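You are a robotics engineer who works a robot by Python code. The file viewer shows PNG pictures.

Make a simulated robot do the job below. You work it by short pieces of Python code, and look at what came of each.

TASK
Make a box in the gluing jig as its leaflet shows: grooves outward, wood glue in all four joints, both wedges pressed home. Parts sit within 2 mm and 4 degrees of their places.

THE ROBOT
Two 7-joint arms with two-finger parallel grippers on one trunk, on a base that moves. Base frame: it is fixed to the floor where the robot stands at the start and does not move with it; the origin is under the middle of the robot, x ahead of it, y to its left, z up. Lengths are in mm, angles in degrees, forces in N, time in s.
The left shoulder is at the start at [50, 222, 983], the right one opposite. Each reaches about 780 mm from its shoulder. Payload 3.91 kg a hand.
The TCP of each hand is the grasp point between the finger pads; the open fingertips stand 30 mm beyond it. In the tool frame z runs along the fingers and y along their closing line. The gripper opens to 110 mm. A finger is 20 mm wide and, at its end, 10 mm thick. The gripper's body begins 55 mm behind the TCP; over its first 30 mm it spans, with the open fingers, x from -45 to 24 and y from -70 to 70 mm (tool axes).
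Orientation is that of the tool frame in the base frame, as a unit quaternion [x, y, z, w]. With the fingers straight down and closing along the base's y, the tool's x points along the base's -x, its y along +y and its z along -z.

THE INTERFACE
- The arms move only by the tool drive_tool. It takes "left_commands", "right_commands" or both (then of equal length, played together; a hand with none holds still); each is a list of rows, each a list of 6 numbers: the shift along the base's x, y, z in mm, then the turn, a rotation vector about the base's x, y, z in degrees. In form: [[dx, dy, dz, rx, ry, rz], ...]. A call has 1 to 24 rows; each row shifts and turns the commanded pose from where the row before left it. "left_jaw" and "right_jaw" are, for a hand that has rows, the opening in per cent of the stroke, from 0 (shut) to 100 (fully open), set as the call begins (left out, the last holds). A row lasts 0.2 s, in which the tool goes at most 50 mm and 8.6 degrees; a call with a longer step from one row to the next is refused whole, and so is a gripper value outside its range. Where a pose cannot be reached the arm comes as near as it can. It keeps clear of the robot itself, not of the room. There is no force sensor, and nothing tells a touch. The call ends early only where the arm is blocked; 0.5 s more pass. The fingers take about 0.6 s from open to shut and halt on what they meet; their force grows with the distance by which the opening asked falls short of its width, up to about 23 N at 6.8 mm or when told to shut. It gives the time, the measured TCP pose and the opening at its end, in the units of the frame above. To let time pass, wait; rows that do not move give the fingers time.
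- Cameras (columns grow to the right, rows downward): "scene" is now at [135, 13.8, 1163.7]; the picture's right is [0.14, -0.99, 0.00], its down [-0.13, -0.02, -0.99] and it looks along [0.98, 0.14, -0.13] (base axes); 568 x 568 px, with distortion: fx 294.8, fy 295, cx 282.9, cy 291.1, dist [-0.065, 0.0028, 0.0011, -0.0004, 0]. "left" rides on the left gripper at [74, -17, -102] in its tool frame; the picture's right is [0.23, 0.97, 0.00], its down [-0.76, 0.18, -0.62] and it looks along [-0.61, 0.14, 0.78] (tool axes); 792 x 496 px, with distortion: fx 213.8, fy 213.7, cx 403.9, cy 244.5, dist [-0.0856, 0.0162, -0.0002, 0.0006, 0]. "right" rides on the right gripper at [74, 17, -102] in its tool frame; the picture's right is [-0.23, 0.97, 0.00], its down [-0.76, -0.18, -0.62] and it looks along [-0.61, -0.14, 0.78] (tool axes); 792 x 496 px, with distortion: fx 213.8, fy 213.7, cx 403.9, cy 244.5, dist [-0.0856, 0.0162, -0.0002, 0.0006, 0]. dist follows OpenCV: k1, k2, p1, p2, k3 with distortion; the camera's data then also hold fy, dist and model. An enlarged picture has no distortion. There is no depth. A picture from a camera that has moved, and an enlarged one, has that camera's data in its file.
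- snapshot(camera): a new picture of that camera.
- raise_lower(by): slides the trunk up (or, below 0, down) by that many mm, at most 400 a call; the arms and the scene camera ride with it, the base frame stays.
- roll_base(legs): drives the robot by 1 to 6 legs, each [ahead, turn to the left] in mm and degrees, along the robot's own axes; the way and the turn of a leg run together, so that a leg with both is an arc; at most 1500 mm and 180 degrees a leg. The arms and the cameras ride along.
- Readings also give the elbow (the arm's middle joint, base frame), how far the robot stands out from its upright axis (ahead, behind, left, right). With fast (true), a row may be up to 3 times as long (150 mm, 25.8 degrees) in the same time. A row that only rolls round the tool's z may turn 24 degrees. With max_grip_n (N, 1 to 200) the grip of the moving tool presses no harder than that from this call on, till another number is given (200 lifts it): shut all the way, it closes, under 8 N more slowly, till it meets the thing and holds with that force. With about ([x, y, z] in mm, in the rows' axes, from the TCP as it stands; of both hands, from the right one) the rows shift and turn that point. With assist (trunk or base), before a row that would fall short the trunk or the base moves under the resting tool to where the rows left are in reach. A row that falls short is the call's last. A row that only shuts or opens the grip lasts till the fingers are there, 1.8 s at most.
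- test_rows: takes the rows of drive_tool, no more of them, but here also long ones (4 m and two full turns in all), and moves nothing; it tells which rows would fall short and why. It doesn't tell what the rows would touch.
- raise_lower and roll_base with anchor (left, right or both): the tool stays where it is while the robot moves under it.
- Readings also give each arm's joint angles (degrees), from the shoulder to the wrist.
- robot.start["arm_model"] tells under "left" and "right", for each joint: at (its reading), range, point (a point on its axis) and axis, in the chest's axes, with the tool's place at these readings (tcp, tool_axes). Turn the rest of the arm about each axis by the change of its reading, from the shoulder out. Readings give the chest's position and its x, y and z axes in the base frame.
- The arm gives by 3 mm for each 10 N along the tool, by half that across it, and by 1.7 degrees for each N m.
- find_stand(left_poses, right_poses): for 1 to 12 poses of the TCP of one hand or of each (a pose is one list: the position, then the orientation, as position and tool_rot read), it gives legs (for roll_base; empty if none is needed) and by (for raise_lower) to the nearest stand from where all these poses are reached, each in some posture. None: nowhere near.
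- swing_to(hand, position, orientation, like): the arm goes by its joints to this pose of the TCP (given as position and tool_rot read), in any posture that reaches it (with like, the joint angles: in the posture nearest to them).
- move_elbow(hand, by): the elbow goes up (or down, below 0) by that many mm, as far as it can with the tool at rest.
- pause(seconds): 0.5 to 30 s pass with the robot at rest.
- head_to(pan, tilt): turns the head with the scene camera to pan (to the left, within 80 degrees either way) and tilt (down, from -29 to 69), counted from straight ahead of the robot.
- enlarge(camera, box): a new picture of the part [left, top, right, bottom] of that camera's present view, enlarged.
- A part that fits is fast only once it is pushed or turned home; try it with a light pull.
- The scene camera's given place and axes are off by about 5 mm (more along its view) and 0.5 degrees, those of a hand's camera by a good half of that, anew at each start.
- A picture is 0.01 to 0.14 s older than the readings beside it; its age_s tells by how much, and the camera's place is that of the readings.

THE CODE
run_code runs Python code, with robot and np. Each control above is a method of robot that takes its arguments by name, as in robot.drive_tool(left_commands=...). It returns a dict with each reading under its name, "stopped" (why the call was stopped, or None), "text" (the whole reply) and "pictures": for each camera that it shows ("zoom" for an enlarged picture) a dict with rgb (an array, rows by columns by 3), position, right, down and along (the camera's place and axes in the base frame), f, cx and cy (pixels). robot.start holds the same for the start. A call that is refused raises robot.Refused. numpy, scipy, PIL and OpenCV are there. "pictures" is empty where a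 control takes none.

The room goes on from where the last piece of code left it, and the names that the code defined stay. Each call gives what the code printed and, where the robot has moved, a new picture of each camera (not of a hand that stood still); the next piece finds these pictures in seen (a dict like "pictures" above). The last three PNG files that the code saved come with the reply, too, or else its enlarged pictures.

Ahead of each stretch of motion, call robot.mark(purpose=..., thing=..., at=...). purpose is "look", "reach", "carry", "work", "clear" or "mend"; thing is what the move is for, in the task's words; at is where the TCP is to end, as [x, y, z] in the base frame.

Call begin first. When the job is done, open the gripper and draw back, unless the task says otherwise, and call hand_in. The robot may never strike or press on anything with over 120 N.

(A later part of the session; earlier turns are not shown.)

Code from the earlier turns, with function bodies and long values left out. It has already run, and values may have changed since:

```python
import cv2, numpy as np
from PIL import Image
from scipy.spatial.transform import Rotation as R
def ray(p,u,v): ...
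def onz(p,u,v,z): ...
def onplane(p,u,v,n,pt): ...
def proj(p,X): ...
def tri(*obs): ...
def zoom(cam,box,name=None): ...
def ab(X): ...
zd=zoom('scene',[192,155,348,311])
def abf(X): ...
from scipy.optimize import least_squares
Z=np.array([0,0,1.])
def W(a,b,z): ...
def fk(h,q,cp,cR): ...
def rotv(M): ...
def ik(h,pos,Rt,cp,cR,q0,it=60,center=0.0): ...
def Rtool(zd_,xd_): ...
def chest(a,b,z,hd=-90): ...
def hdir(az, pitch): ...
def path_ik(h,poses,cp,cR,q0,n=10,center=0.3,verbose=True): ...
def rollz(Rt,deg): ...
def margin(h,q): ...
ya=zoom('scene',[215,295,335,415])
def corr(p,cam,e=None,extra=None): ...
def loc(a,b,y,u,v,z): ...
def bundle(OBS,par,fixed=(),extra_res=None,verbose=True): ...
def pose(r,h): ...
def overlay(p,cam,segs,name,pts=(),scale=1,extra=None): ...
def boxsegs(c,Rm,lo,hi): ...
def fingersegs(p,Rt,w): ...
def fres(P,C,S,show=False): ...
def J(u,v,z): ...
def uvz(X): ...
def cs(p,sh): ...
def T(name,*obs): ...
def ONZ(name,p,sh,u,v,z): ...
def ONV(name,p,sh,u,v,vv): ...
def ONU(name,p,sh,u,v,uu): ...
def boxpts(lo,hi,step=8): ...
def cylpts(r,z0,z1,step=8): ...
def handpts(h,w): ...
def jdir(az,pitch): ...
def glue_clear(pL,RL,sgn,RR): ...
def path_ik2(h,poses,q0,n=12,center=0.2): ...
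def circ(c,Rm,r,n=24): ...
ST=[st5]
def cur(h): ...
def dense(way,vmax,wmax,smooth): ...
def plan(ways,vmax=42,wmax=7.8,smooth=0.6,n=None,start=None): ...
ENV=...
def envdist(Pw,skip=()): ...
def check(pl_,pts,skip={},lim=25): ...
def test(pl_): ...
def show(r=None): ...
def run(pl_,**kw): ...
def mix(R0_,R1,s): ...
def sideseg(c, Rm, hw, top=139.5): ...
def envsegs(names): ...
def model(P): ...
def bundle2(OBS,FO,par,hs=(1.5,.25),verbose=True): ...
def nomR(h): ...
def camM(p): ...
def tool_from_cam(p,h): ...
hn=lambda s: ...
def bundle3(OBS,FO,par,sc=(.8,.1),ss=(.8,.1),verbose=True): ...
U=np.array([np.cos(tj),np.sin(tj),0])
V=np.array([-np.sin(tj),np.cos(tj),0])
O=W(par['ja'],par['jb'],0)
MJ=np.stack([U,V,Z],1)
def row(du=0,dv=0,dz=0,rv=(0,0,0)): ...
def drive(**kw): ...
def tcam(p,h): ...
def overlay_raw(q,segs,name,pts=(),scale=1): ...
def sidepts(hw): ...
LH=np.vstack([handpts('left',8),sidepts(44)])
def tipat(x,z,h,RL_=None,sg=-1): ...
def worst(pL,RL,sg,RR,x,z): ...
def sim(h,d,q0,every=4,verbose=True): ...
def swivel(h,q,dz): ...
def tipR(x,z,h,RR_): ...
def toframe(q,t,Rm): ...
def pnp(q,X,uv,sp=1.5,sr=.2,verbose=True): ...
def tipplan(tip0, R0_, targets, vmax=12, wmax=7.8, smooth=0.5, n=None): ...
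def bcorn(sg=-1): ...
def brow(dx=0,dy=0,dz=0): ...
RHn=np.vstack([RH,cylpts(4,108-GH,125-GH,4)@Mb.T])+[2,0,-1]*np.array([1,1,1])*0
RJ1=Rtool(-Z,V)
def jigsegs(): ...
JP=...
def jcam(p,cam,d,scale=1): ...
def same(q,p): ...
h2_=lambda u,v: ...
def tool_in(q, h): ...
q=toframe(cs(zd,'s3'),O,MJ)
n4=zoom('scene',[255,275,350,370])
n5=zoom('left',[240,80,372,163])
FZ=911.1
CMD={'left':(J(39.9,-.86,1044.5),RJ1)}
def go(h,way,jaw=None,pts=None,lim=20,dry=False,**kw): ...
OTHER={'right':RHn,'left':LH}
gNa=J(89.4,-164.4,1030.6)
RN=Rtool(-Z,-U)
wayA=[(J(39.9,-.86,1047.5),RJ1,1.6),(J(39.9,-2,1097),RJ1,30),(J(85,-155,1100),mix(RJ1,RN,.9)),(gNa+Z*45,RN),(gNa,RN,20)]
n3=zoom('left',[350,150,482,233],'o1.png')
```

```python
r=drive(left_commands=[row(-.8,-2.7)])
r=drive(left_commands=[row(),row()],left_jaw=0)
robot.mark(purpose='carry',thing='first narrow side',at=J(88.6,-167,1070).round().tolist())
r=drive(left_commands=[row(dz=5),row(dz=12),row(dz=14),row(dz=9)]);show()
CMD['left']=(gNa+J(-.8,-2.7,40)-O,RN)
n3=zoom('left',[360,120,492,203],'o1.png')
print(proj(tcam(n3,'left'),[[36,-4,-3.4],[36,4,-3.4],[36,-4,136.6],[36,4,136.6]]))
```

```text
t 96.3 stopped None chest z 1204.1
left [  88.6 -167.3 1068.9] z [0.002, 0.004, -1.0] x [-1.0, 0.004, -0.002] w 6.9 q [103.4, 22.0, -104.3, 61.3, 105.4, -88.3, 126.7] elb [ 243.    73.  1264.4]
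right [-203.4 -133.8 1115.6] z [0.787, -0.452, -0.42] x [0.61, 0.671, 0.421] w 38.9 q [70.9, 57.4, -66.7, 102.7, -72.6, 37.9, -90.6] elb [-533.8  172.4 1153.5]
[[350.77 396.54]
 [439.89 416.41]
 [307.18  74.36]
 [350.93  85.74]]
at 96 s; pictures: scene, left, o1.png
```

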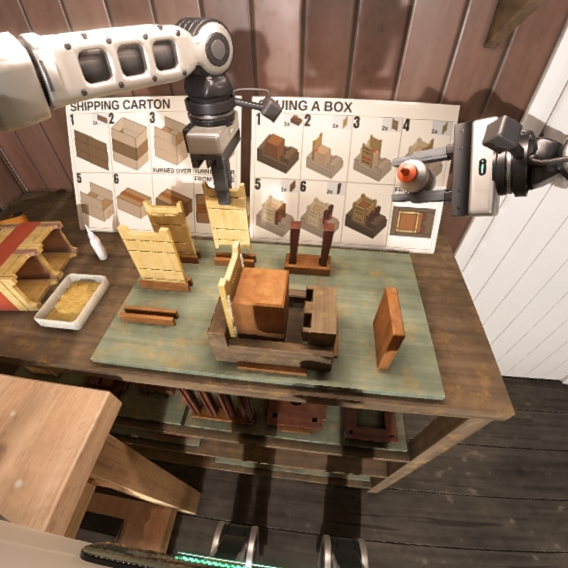

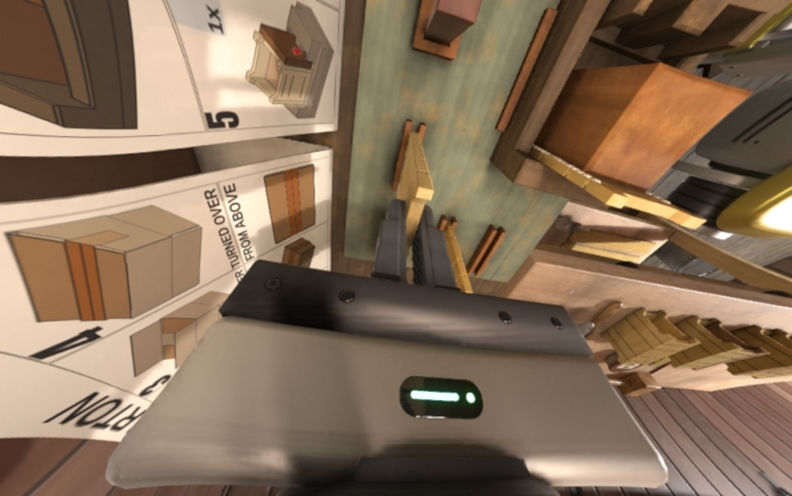

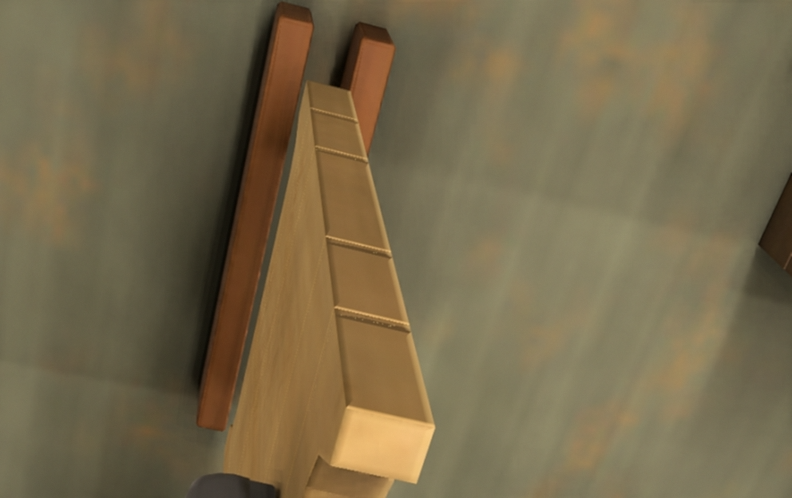

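```python
def inhand(p,hw,uv,h='left'):
    q=tcam(p,h);X=np.array([[hw,-4,-3.4],[hw,4,-3.4],[hw,-4,136.6],[hw,4,136.6]])
    f=lambda e:R.from_rotvec(np.radians(e[3:])).apply(X-[0,0,20])+[0,0,20]+e[:3]
    s=least_squares(lambda e:np.r_[(proj(q,f(e))-np.array(uv)).ravel()/1.2,e/np.array([3,.4,.7,.4,.5,.15])],np.zeros(6))
    Rr_=R.from_rotvec(np.radians(s.x[3:]));foot=Rr_.apply([0,0,116.6])+[0,0,20]+s.x[:3]
    print('in hand',s.x,'foot centre',foot,'res',np.abs(s.fun[:8]).max().round(1));return s.x,foot
ih,foot=inhand(n3,36,[(346,405),(435,425),(307,80),(351,91)])
ENV.pop('Na');LN=np.vstack([handpts('left',8),sidepts(36)])
RB=Rtool(-Z,U);hovB=J(-4+.9,-44.5,951+136.6)
wayB=[(J(62,-132,1090),Rtool(-Z,V)),(J(0,-88,1090),RB),(J(-4,-58,1088),RB,25),(hovB,RB,10)]
p=go('left',wayB,pts=LN,dry=True)
print([tuple(round(envdist(a+LN@b.T)[k]) for k in('W1','wall','wedge1','core')) for a,b in zip(p['left']['p'],p['left']['R'])][::2])
```

```text
in hand [-0.84 -0.1   0.01 -0.16  0.   -0.01] foot centre [ -0.84   0.21 136.61] res 0.2
left 29 rows, max 17.8 7.6 {'wall': (10.7, 26), 'railB': (9.5, 28), 'W1': (3.1, 29), 'core': (4.9, 29)}
hands [156, 155, 154, 152, 150, 149, 145, 143, 144, 149, 157, 159, 157, 156, 154, 145, 136, 127, 119, 114, 111, 111, 114, 119, 121, 119, 116, 115, 115, 115]
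left end [102.  25. -92.  94. 101. -92. -21.] elbow [ 258.1   77.4 1261. ] margin 22 min|j6| 88 err 0.0 step 7
[(94, 102, 77, 129), (94, 96, 75, 123), (98, 81, 71, 108), (85, 67, 72, 94), (73, 55, 78, 83), (64, 45, 85, 75), (58, 38, 86, 68), (51, 31, 74, 61), (44, 25, 54, 55), (40, 21, 38, 51), (38, 20, 31, 49), (38, 20, 35, 47), (39, 22, 50, 48), (19, 11, 80, 28), (3, 11, 101, 6)]
at 96 s; pictures: none, as the robot has not moved
```

```python
robot.mark(purpose='carry',thing='first narrow side to the back of the jig',at=hovB.round().tolist())
r=go('left',wayB)
n1=zoom('left',[330,60,600,260]);overlay(n1,'left',jigsegs()+envsegs(['railB','W1']),'o1.png',scale=2)
n2=zoom('scene',[190,190,345,345]);overlay(n2,'scene',jigsegs(),'o2.png',scale=2)
n3=zoom('right',[120,0,330,130],'o3.png')
```

```text
left end [102.  25. -92.  94. 101. -92. -21.] elbow [ 258.1   77.4 1261. ] margin 22 min|j6| 88 err 0.0 step 7
t 102.8 stopped None chest z 1202.2
left [  -4.3  -43.2 1087.9] z [0.003, -0.008, -1.0] x [1.0, -0.002, 0.003] w 6.9 q [102.8, 24.6, -92.2, 94.5, 101.4, -92.1, -20.9] elb [ 256.8   78.4 1263.5]
right [-203.4 -133.8 1115.5] z [0.787, -0.452, -0.42] x [0.61, 0.671, 0.421] w 38.9 q [71.1, 57.4, -66.6, 102.7, -72.6, 38.0, -90.5] elb [-533.2  171.3 1151.8]
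target [  -3.1  -44.5 1087.6]
at 103 s; pictures: scene, left, o1.png, o2.png, o3.png
```

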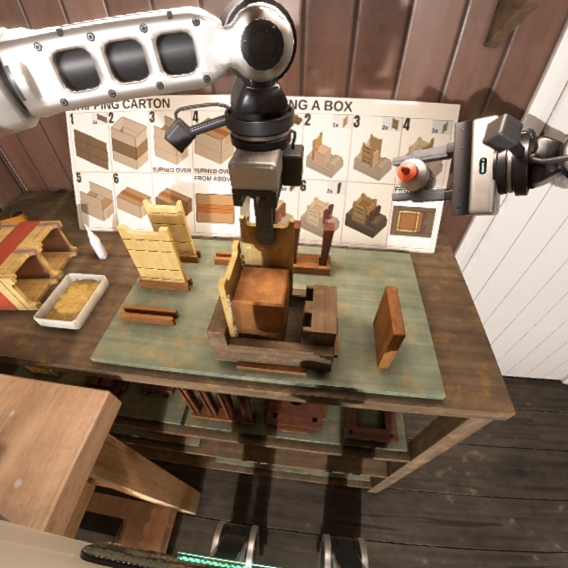

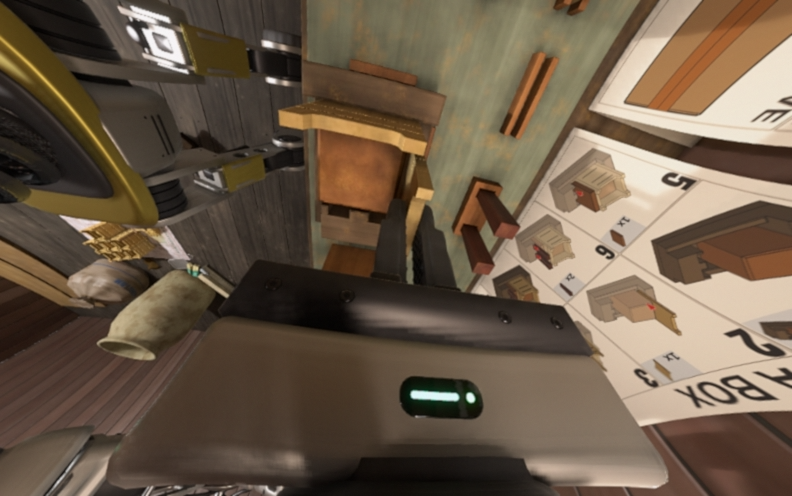

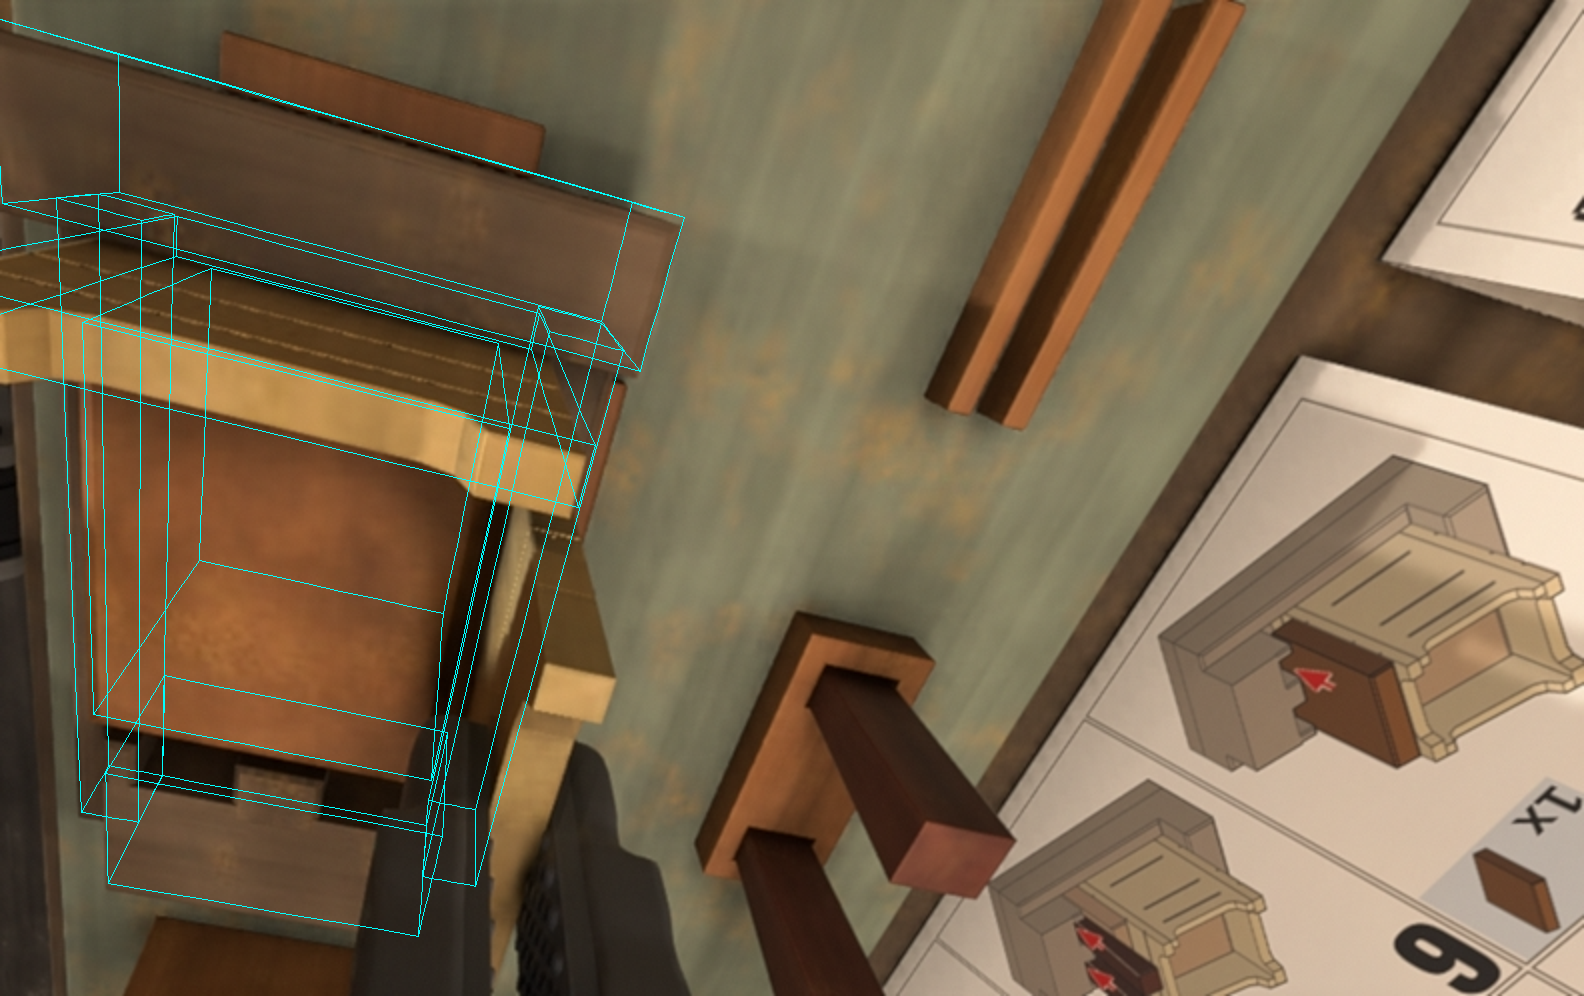

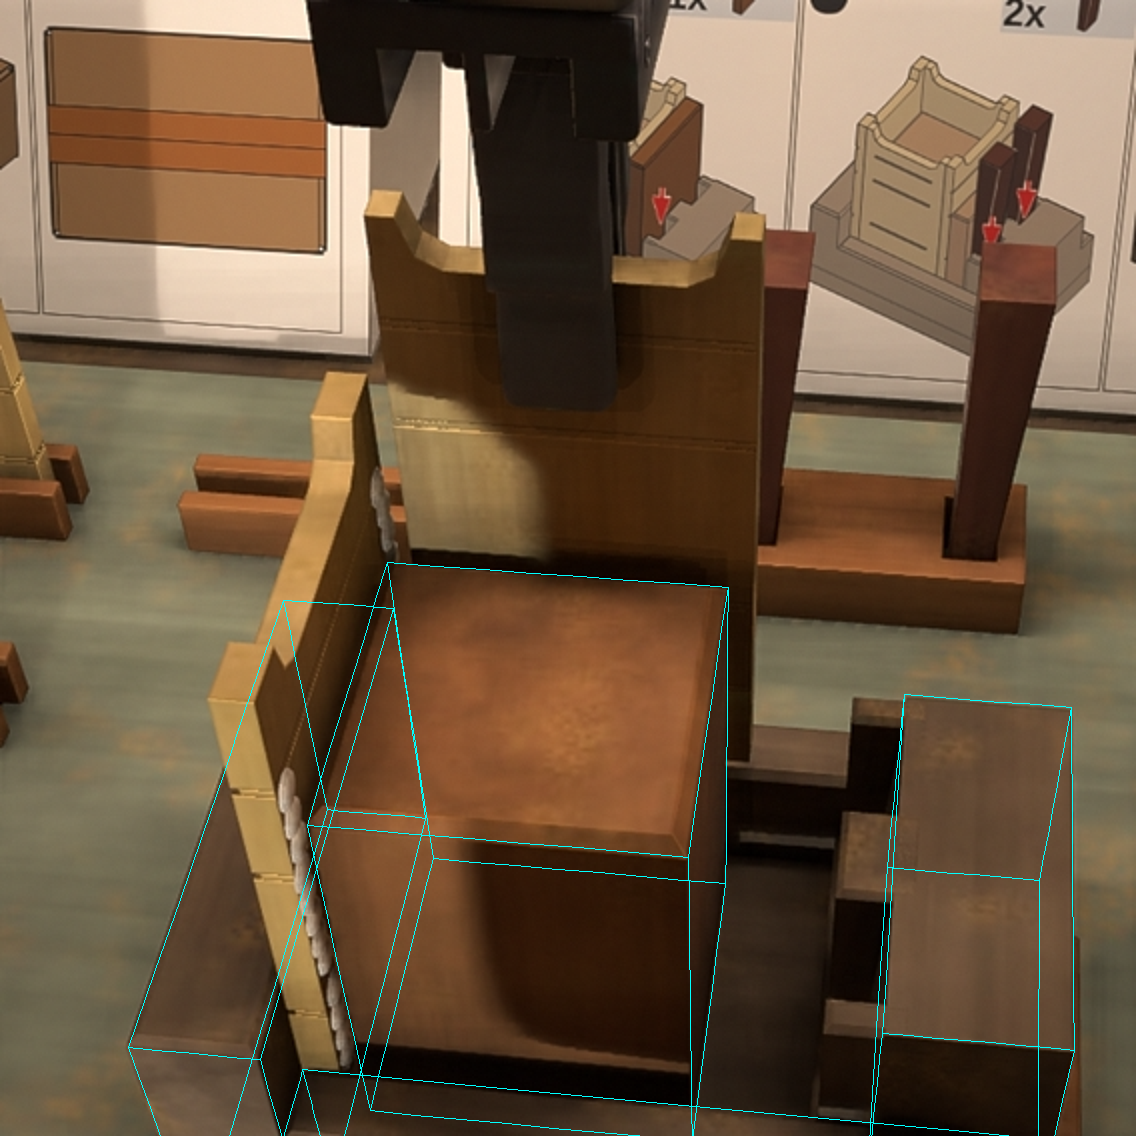

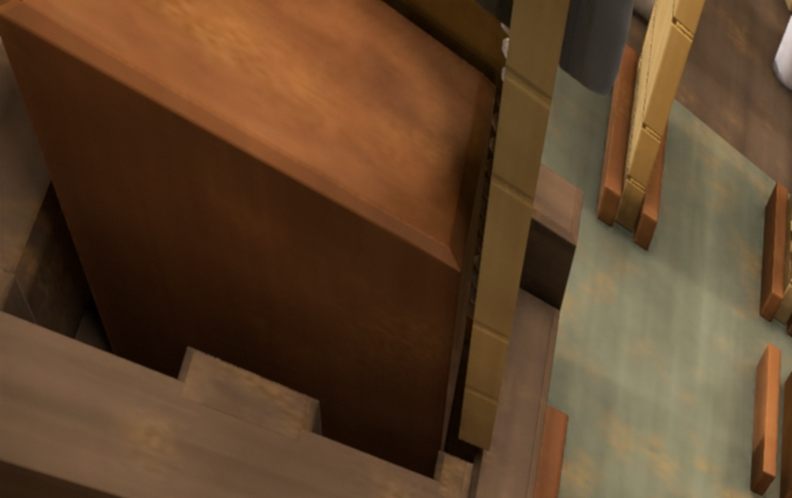

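```python
JP.update(wIB=(44.2,-61.9,969),W1OB=(43.8,-44,1051.4),W1IB=(35.8,-44,1051.4),W1OF=(43.8,44,1051.4),W1IF=(35.8,44,1051.4))
lJ=jcam(n1,'left',dict(wOB=(679,225),wIB=(636,377),cFR=(90,718),kOF=(107,887)),2)
sJ=jcam(n2,'scene',dict(cFL=(307,825),cFR=(688,857),cBR=(728,588),wOF=(128,1046),kOF=(1074,1051),kOB=(1071,707)),2)
rJ=jcam(n3,'right',dict(cBR=(459,271),wOB=(583,192)))
print('W1',tri((lJ,*h2_(586,453)),(sJ,*h2_(326,372))),tri((lJ,*h2_(570,517)),(sJ,*h2_(368,375))))
def report(lJ,hw,ih,Rt0,h='left'):
    t_,Rt_=tool_in(lJ,h);print('tcp',t_,'rot err',np.degrees(rotv(Rt_@(MJ.T@Rt0).T)))
    Ri=R.from_rotvec(np.radians(ih[3:]))
    for n,x in(('foot +x',[hw,0,136.6]),('foot -x',[-hw,0,136.6]),('top +x',[hw,0,-3.4]),('top -x',[-hw,0,-3.4])): print(n,t_+Rt_@(Ri.apply(np.array(x)-[0,0,20])+[0,0,20]+ih[:3]))
report(lJ,36,ih,RB)
print('foot front right',tri((sJ,*h2_(750,762)),(rJ,459,437)))
print('top front left',tri((sJ,*h2_(364,215)),(lJ,*h2_(540,663))))
```

```text
pnp [ 1.2  -0.58  0.13  0.01 -0.01  0.01] res 0.6
pnp [-0.04 -0.04 -0.02  0.   -0.   -0.  ] res 0.3
pnp [1.37 0.51 1.31 0.   0.02 0.  ] res 0.3
W1 (array([  44.21,  -43.55, 1051.32]), [0.2, 0.2]) (array([  35.86,  -43.72, 1051.17]), [0.2, 0.2])
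tcp [  -4.29  -43.21 1088.49] rot err [-0.33 -0.12 -0.23]
foot +x [ 31.14 -44.34 951.96]
foot -x [-40.85 -44.07 951.81]
top +x [  30.86  -43.16 1091.95]
top -x [ -41.14  -42.88 1091.8 ]
foot front right (array([-40.25, -40.28, 950.41]), [0.2, 0.2])
top front left (array([  30.59,  -38.58, 1091.51]), [0.2, 0.2])
at 103 s; pictures: none, as the robot has not moved
```

```python
def rel(h,rows,**kw):
    r=drive(**{h+'_commands':rows},**kw); p,Rm=CMD[h]
    for w in rows: p=p+np.array(w[:3]);Rm=R.from_rotvec(np.radians(w[3:])).as_matrix()@Rm
    CMD[h]=(p,Rm); return r
robot.mark(purpose='carry',thing='first narrow side into the jig',at=J(.8,-40.1,1047.7).round().tolist())
r=rel('left',[row(.5,2.1,-.5,(.42,.1,.2)),row(.4,1,-2.5),row(dz=-5),row(dz=-7),row(dz=-8),row(dz=-8),row(dz=-5.5),row(1.2,0,-3),row(2,0,-.3),row(1.2,0,-.3),row(0,0,-1.2)]);show()
n1=zoom('left',[290,70,490,220],'o1.png');n2=zoom('scene',[205,225,325,345],'o2.png');n3=zoom('right',[150,0,310,100],'o3.png')
```

```text
t 105.0 stopped None chest z 1201.5
left [  -1.   -41.5 1049.5] z [-0.006, 0.001, -1.0] x [1.0, 0.002, -0.006] w 6.9 q [99.8, 25.9, -95.2, 96.5, 98.8, -87.8, -20.3] elb [ 265.2   74.4 1245.5]
right [-203.7 -133.4 1115.7] z [0.787, -0.452, -0.42] x [0.61, 0.671, 0.421] w 38.9 q [71.3, 57.4, -66.6, 102.7, -72.5, 38.2, -90.3] elb [-535.1  172.4 1151.5]
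at 105 s; pictures: scene, left, o1.png, o2.png, o3.png
```

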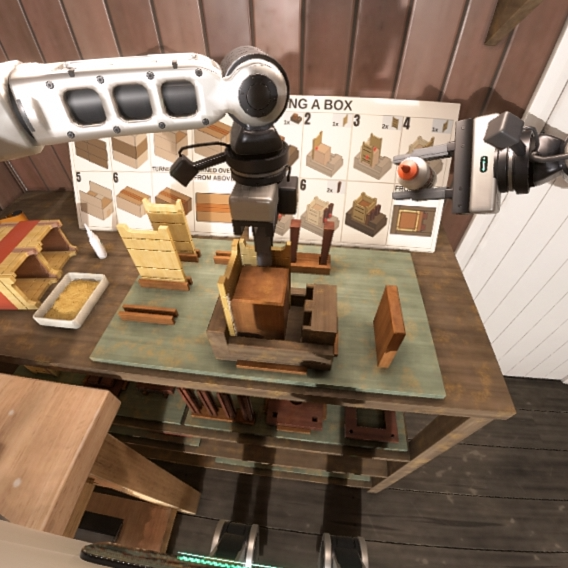

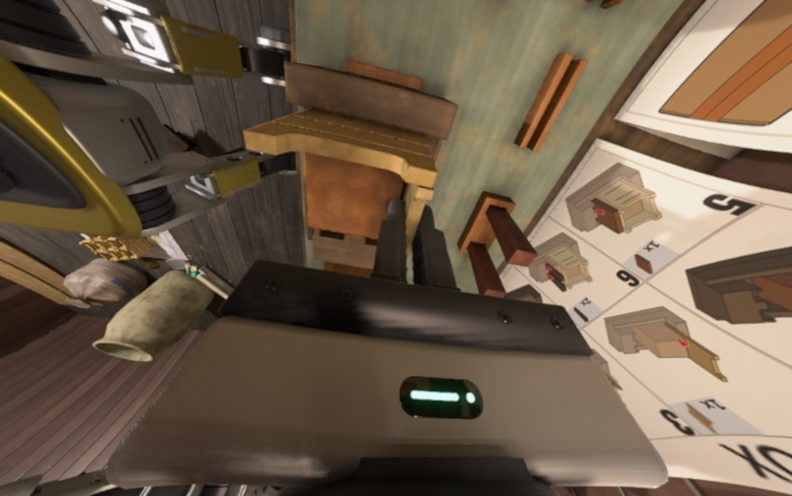

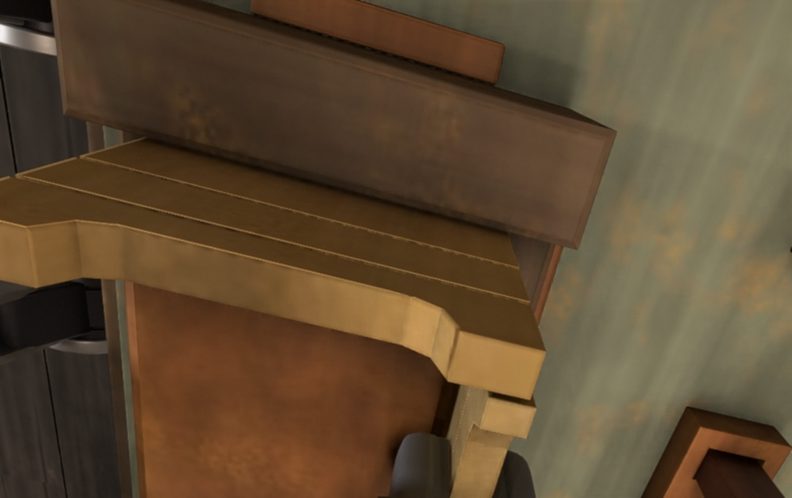

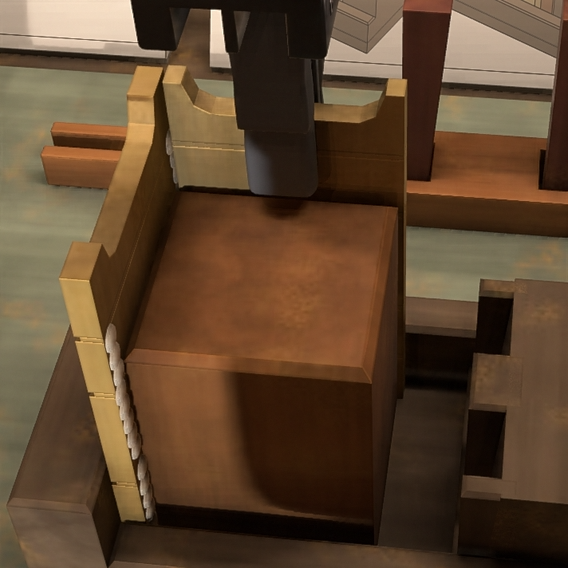

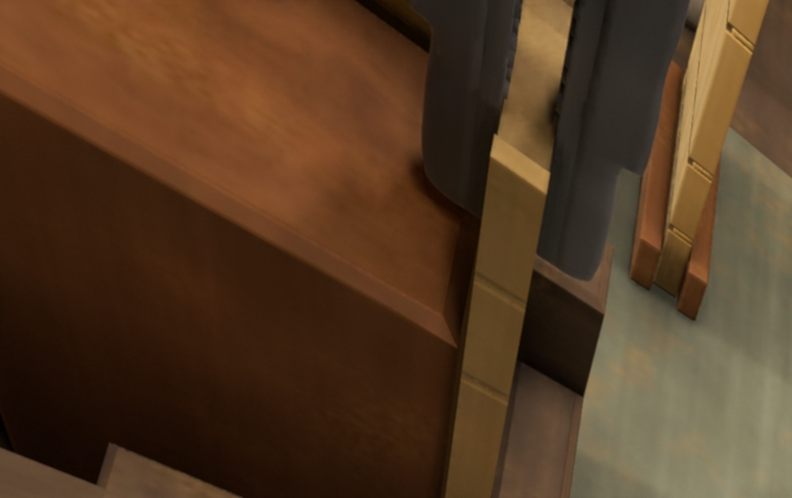

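```python
n1=zoom('left',[280,60,480,240],'o1.png');n2=zoom('scene',[215,232,310,327],'o2.png')
print(proj(toframe(corr(n2,'scene'),O,MJ),[JP['cFR'],JP['cBR'],[-36,-36,FZ],[-36,-36,FZ+140],[36,-36,FZ+140]]))
report(toframe(corr(n1,'left'),O,MJ),36,ih,RB)
```

```text
[[410.92 440.51]
 [443.68 218.84]
 [443.91 463.34]
 [446.92  83.74]
 [139.95  63.55]]
tcp [  -0.17  -39.71 1049.7 ] rot err [0.01 0.38 0.23]
foot +x [ 34.07 -39.75 912.85]
foot -x [-37.93 -40.05 913.33]
top +x [  35.01  -39.39 1052.85]
top -x [ -36.99  -39.7  1053.33]
at 105 s; pictures: o1.png, o2.png
```

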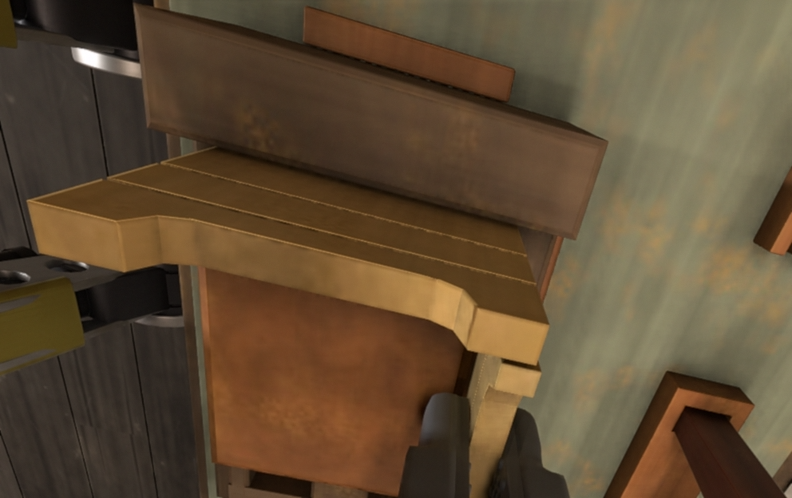

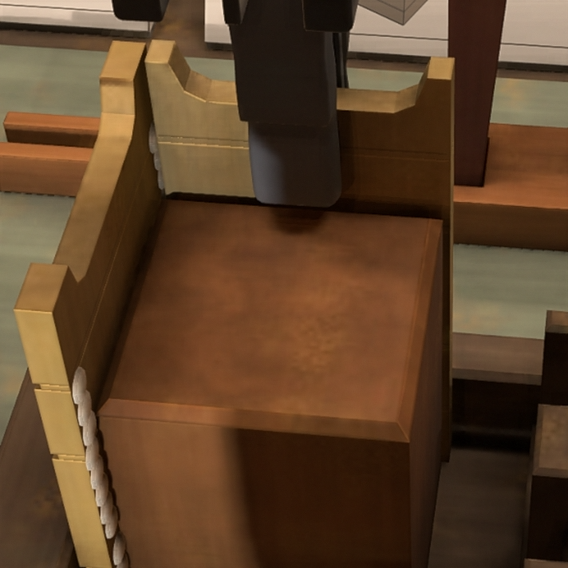

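```python
r=rel('left',[row(1.4,0,0,(0,-.3,0)),row(.9,0,-.4),row(0,0,-1.2),row()]);show()
n2=zoom('scene',[215,232,310,327],'o1.png')
print(proj(toframe(corr(n2,'scene'),O,MJ),[JP['cFR'],JP['cBR'],[-36,-36,FZ],[-36,-36,FZ+140],[36,-36,FZ+140]]))
```

```text
t 105.9 stopped None chest z 1201.5
left [   1.1  -41.3 1049.6] z [-0.008, -0.001, -1.0] x [1.0, 0.002, -0.008] w 6.9 q [99.7, 26.4, -95.2, 97.0, 98.6, -87.6, -20.3] elb [ 268.4   78.6 1244.3]
right [-204.  -133.1 1115.8] z [0.787, -0.452, -0.42] x [0.61, 0.671, 0.421] w 38.9 q [71.3, 57.4, -66.6, 102.7, -72.5, 38.2, -90.3] elb [-535.1  172.4 1151.5]
[[409.84 439.92]
 [442.7  218.48]
 [443.15 463.  ]
 [445.81  83.39]
 [139.04  63.29]]
at 106 s; pictures: scene, o1.png
```

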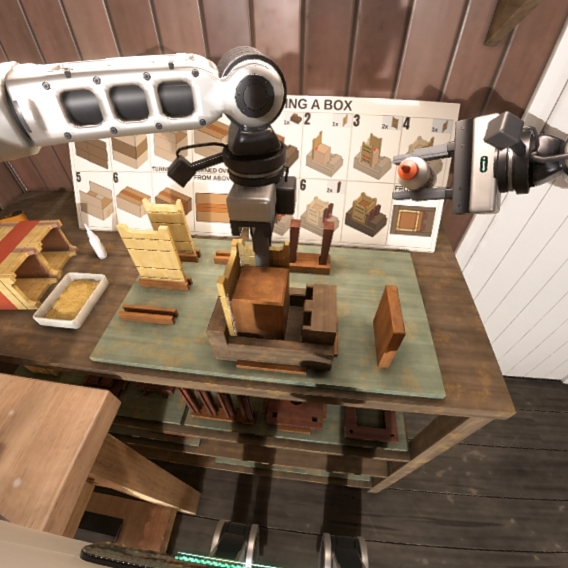

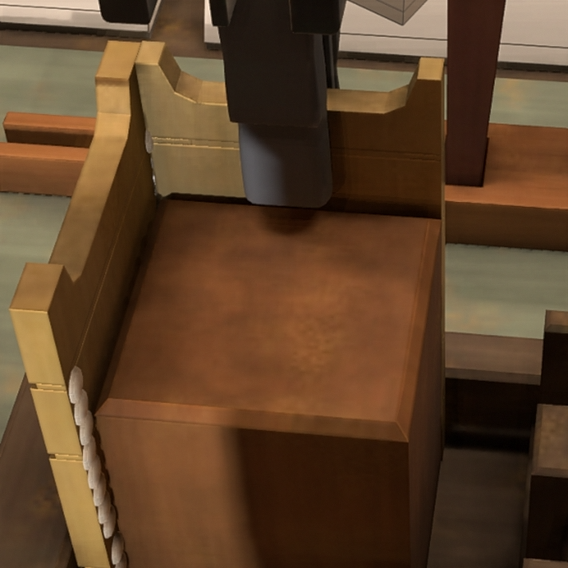

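```python
ENV['NB']=((-36,-44,FZ),(36,-36,FZ+140.5))
c0=CMD['left'][0];print(uvz(c0))
gNb=J(209.6,-165,1030.6)
wayC=[(c0+Z*3-U*1.5,CMD['left'][1],1.7),(J(1,-42,1099),RB,30),(J(190,-160,1096),RB),(gNb+Z*42,RB),(gNb,RB,20)]
p=go('left',wayC,pts=handpts('left',30),dry=True)
robot.mark(purpose='reach',thing='second narrow side',at=gNb.round().tolist())
r=go('left',wayC,jaw=28)
n3=zoom('left',[350,150,482,233],'o1.png');n2=zoom('scene',[205,225,325,345],'o2.png')
print(proj(tcam(n3,'left'),[[36,-4,-3.4],[36,4,-3.4]]))
```

```text
[   4.5  -41.4 1044.7]
left 15 rows, max 40.3 0.2 {'core': (3.6, 0), 'NB': (9.4, 4), 'W1': (17.1, 6), 'Nb': (10.5, 13)}
hands [120, 120, 120, 120, 121, 126, 149, 183, 217, 250, 284, 300, 300, 300, 300, 300]
left end [ 96.  37. -97.  64.  95. -89. -64.] elbow [ 316.9  103.  1223.8] margin 19 min|j6| 88 err 0.0 step 8
left end [ 96.  37. -97.  64.  95. -89. -64.] elbow [ 316.9  103.  1223.8] margin 19 min|j6| 88 err 0.0 step 8
t 109.6 stopped None chest z 1204.3
left [ 210.  -163.2 1028.7] z [-0.002, -0.004, -1.0] x [1.0, 0.002, -0.002] w 30.9 q [95.0, 38.0, -96.1, 64.9, 94.8, -88.7, -63.9] elb [ 318.9  102.4 1226.3]
right [-203.4 -133.7 1115.6] z [0.787, -0.452, -0.42] x [0.61, 0.671, 0.421] w 38.9 q [70.8, 57.4, -66.7, 102.7, -72.6, 37.8, -90.7] elb [-534.5  176.6 1153.6]
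target [ 209.6 -165.  1030.6]
[[411.61 218.16]
 [503.55 238.66]]
at 110 s; pictures: scene, left, o1.png, o2.png
```

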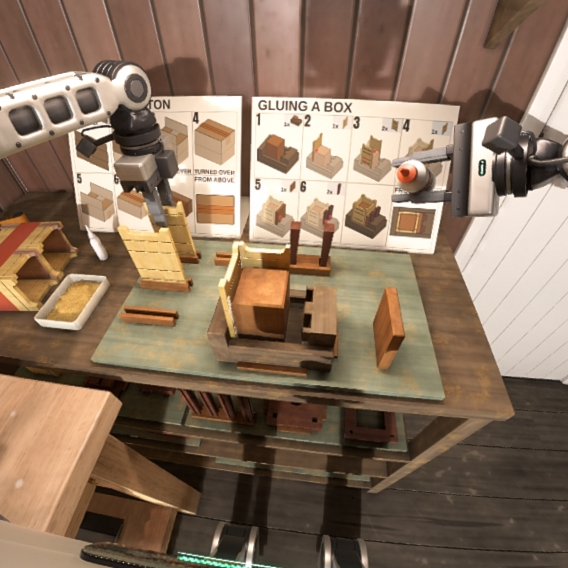

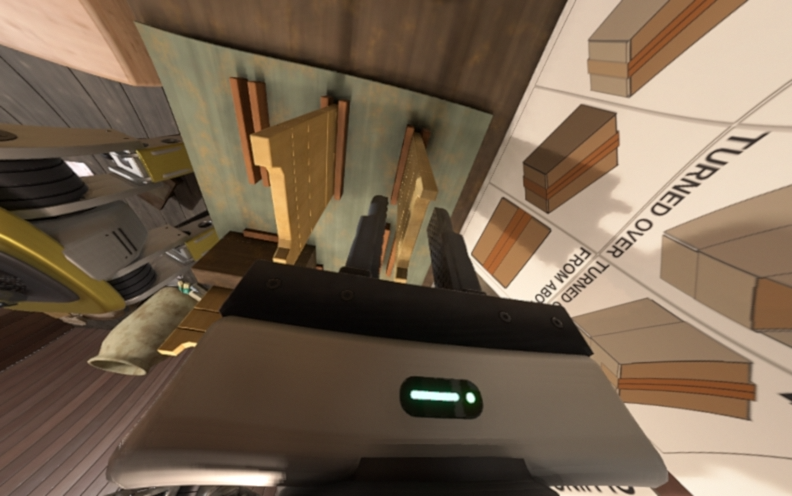

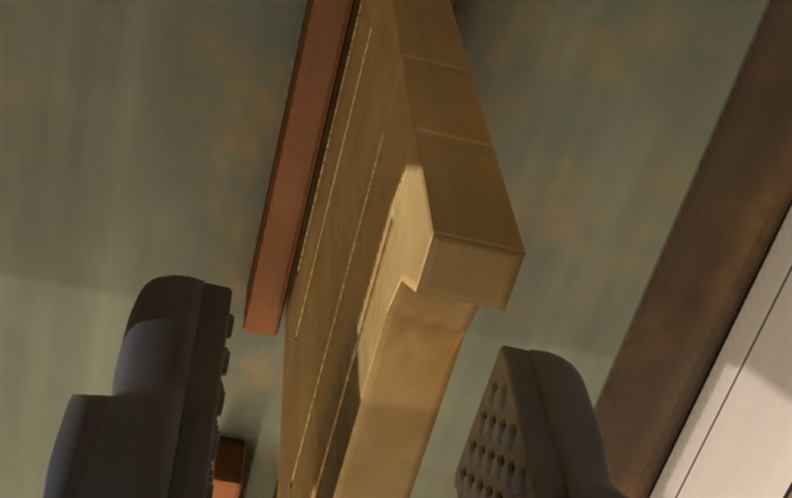

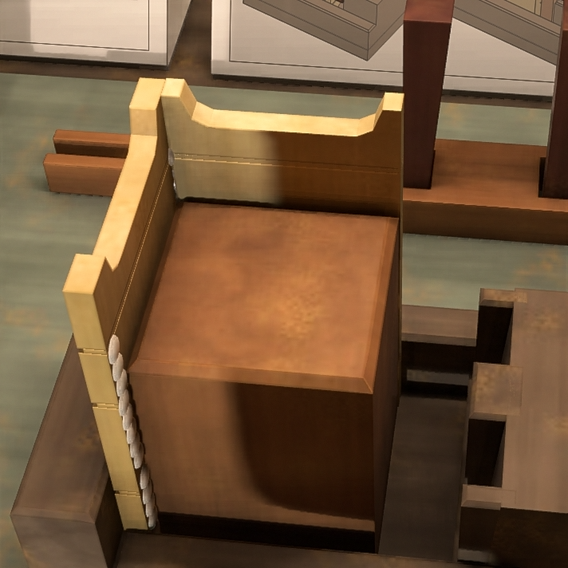

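```python
r=rel('left',[row(-.3,-2,.5)])
r=rel('left',[row(),row()],left_jaw=0)
robot.mark(purpose='carry',thing='second narrow side',at=J(209,-167,1071).round().tolist())
r=rel('left',[row(dz=5),row(dz=12),row(dz=14),row(dz=9)]);show()
n3=zoom('left',[360,120,492,203],'o1.png')
```

```text
t 112.3 stopped None chest z 1204.3
left [ 207.2 -165.7 1069.7] z [-0.0, -0.004, -1.0] x [1.0, -0.0, -0.0] w 7.0 q [98.3, 37.0, -94.1, 63.1, 95.5, -93.5, -64.5] elb [ 315.3  105.3 1241.2]
right [-203.4 -133.8 1115.5] z [0.787, -0.452, -0.42] x [0.61, 0.671, 0.421] w 38.9 q [70.8, 57.4, -66.7, 102.7, -72.6, 37.8, -90.7] elb [-534.5  176.6 1153.6]
at 112 s; pictures: scene, left, o1.png
```

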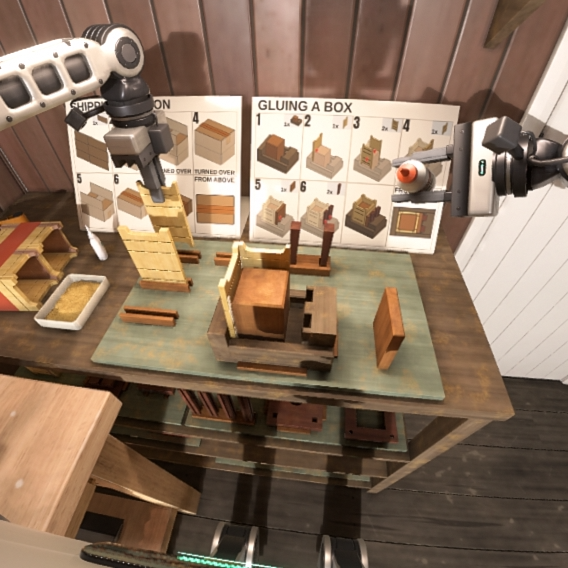

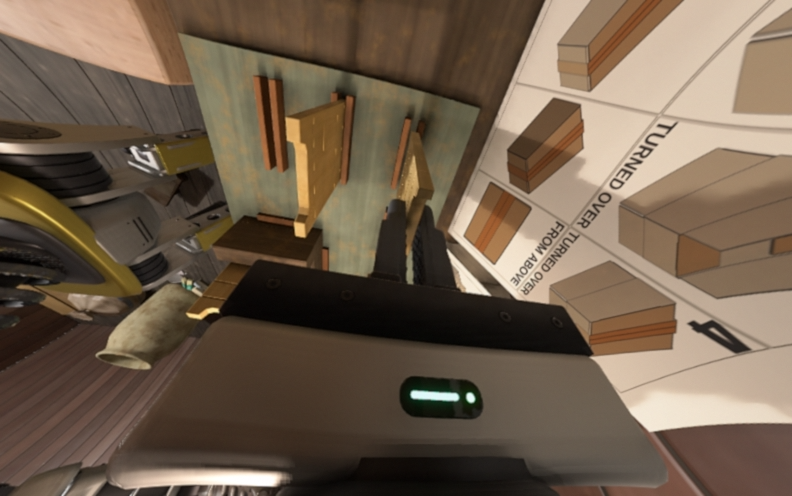

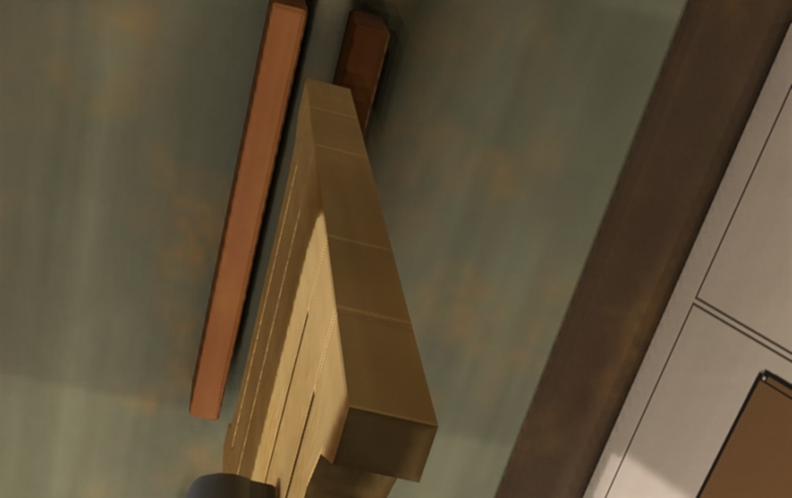

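```python
ih,foot=inhand(n3,36,[(348,406),(438,427),(306,78),(350,88)])
ENV.pop('Nb');ENV['Wb']=((165.8,-89,895),(254,-81,1035))
hovF=J(-4-ih[0],44.5,951+136.6)
wayD=[(J(108,-150,1118),RB),(J(104,-90,1122),RB),(J(100,70,1122),RB),(J(-5,72,1118),RB,30),(hovF+V*9+Z*6,RB,22),(hovF,RB,9)]
p=go('left',wayD,pts=LN,dry=True,smooth=.45,lim=30)
print([tuple(round(envdist(a+LN@b.T)[k]) for k in('W1','wall','Wb','core')) for a,b in zip(p['left']['p'],p['left']['R'])])
```

```text
in hand [-0.73 -0.01 -0.24  0.03  0.14  0.  ] foot centre [ -0.44  -0.09 136.36] res 0.6
left 16 rows, max 42.0 0.0 {'hNb': (22.0, 0), 'leaf': (28.0, 0), 'Wb': (25.4, 5), 'wall': (11.3, 16), 'W1': (3.3, 16), 'core': (4.9, 16), 'block': (22.7, 15), 'railF': (9.5, 16)}
hands [300, 300, 287, 251, 228, 224, 223, 222, 225, 227, 206, 180, 155, 138, 132, 129, 128]
left end [105.  30. -91. 115. 105. -90.  -5.] elbow [ 281.7   90.5 1270.7] margin 16 min|j6| 90 err 0.0 step 13
[(151, 145, 64, 183), (146, 138, 63, 180), (131, 113, 62, 155), (118, 92, 61, 129), (90, 68, 46, 100), (51, 30, 25, 62), (23, 14, 37, 34), (22, 14, 72, 31), (21, 14, 112, 29), (22, 14, 146, 34), (23, 14, 160, 31), (23, 13, 174, 32), (23, 12, 191, 32), (17, 12, 195, 25), (6, 11, 186, 14), (3, 11, 181, 7), (3, 11, 180, 5)]
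at 112 s; pictures: none, as the robot has not moved
```

```python
robot.mark(purpose='carry',thing='second narrow side to the front of the jig',at=hovF.round().tolist())
r=go('left',wayD,smooth=.5,vmax=34)
n1=zoom('left',[340,60,600,260]);overlay(n1,'left',jigsegs()+envsegs(['W1']),'o1.png',scale=2)
n2=zoom('scene',[190,225,345,380]);overlay(n2,'scene',jigsegs(),'o2.png',scale=2)
```

```text
left end [105.  30. -91. 115. 105. -90.  -5.] elbow [ 281.7   90.5 1270.7] margin 16 min|j6| 90 err 0.0 step 11
t 116.4 stopped None chest z 1203.2
left [  -3.2   45.6 1088.3] z [-0.002, -0.004, -1.0] x [1.0, -0.0, -0.002] w 7.0 q [106.3, 29.7, -92.5, 115.4, 104.9, -88.9, -5.2] elb [ 281.9   91.4 1278.5]
right [-203.5 -133.7 1115.5] z [0.787, -0.452, -0.42] x [0.61, 0.671, 0.421] w 38.9 q [70.9, 57.4, -66.7, 102.7, -72.6, 37.9, -90.7] elb [-534.5  176.6 1153.6]
target [  -3.3   44.5 1087.6]
at 116 s; pictures: scene, left, o1.png, o2.png
```

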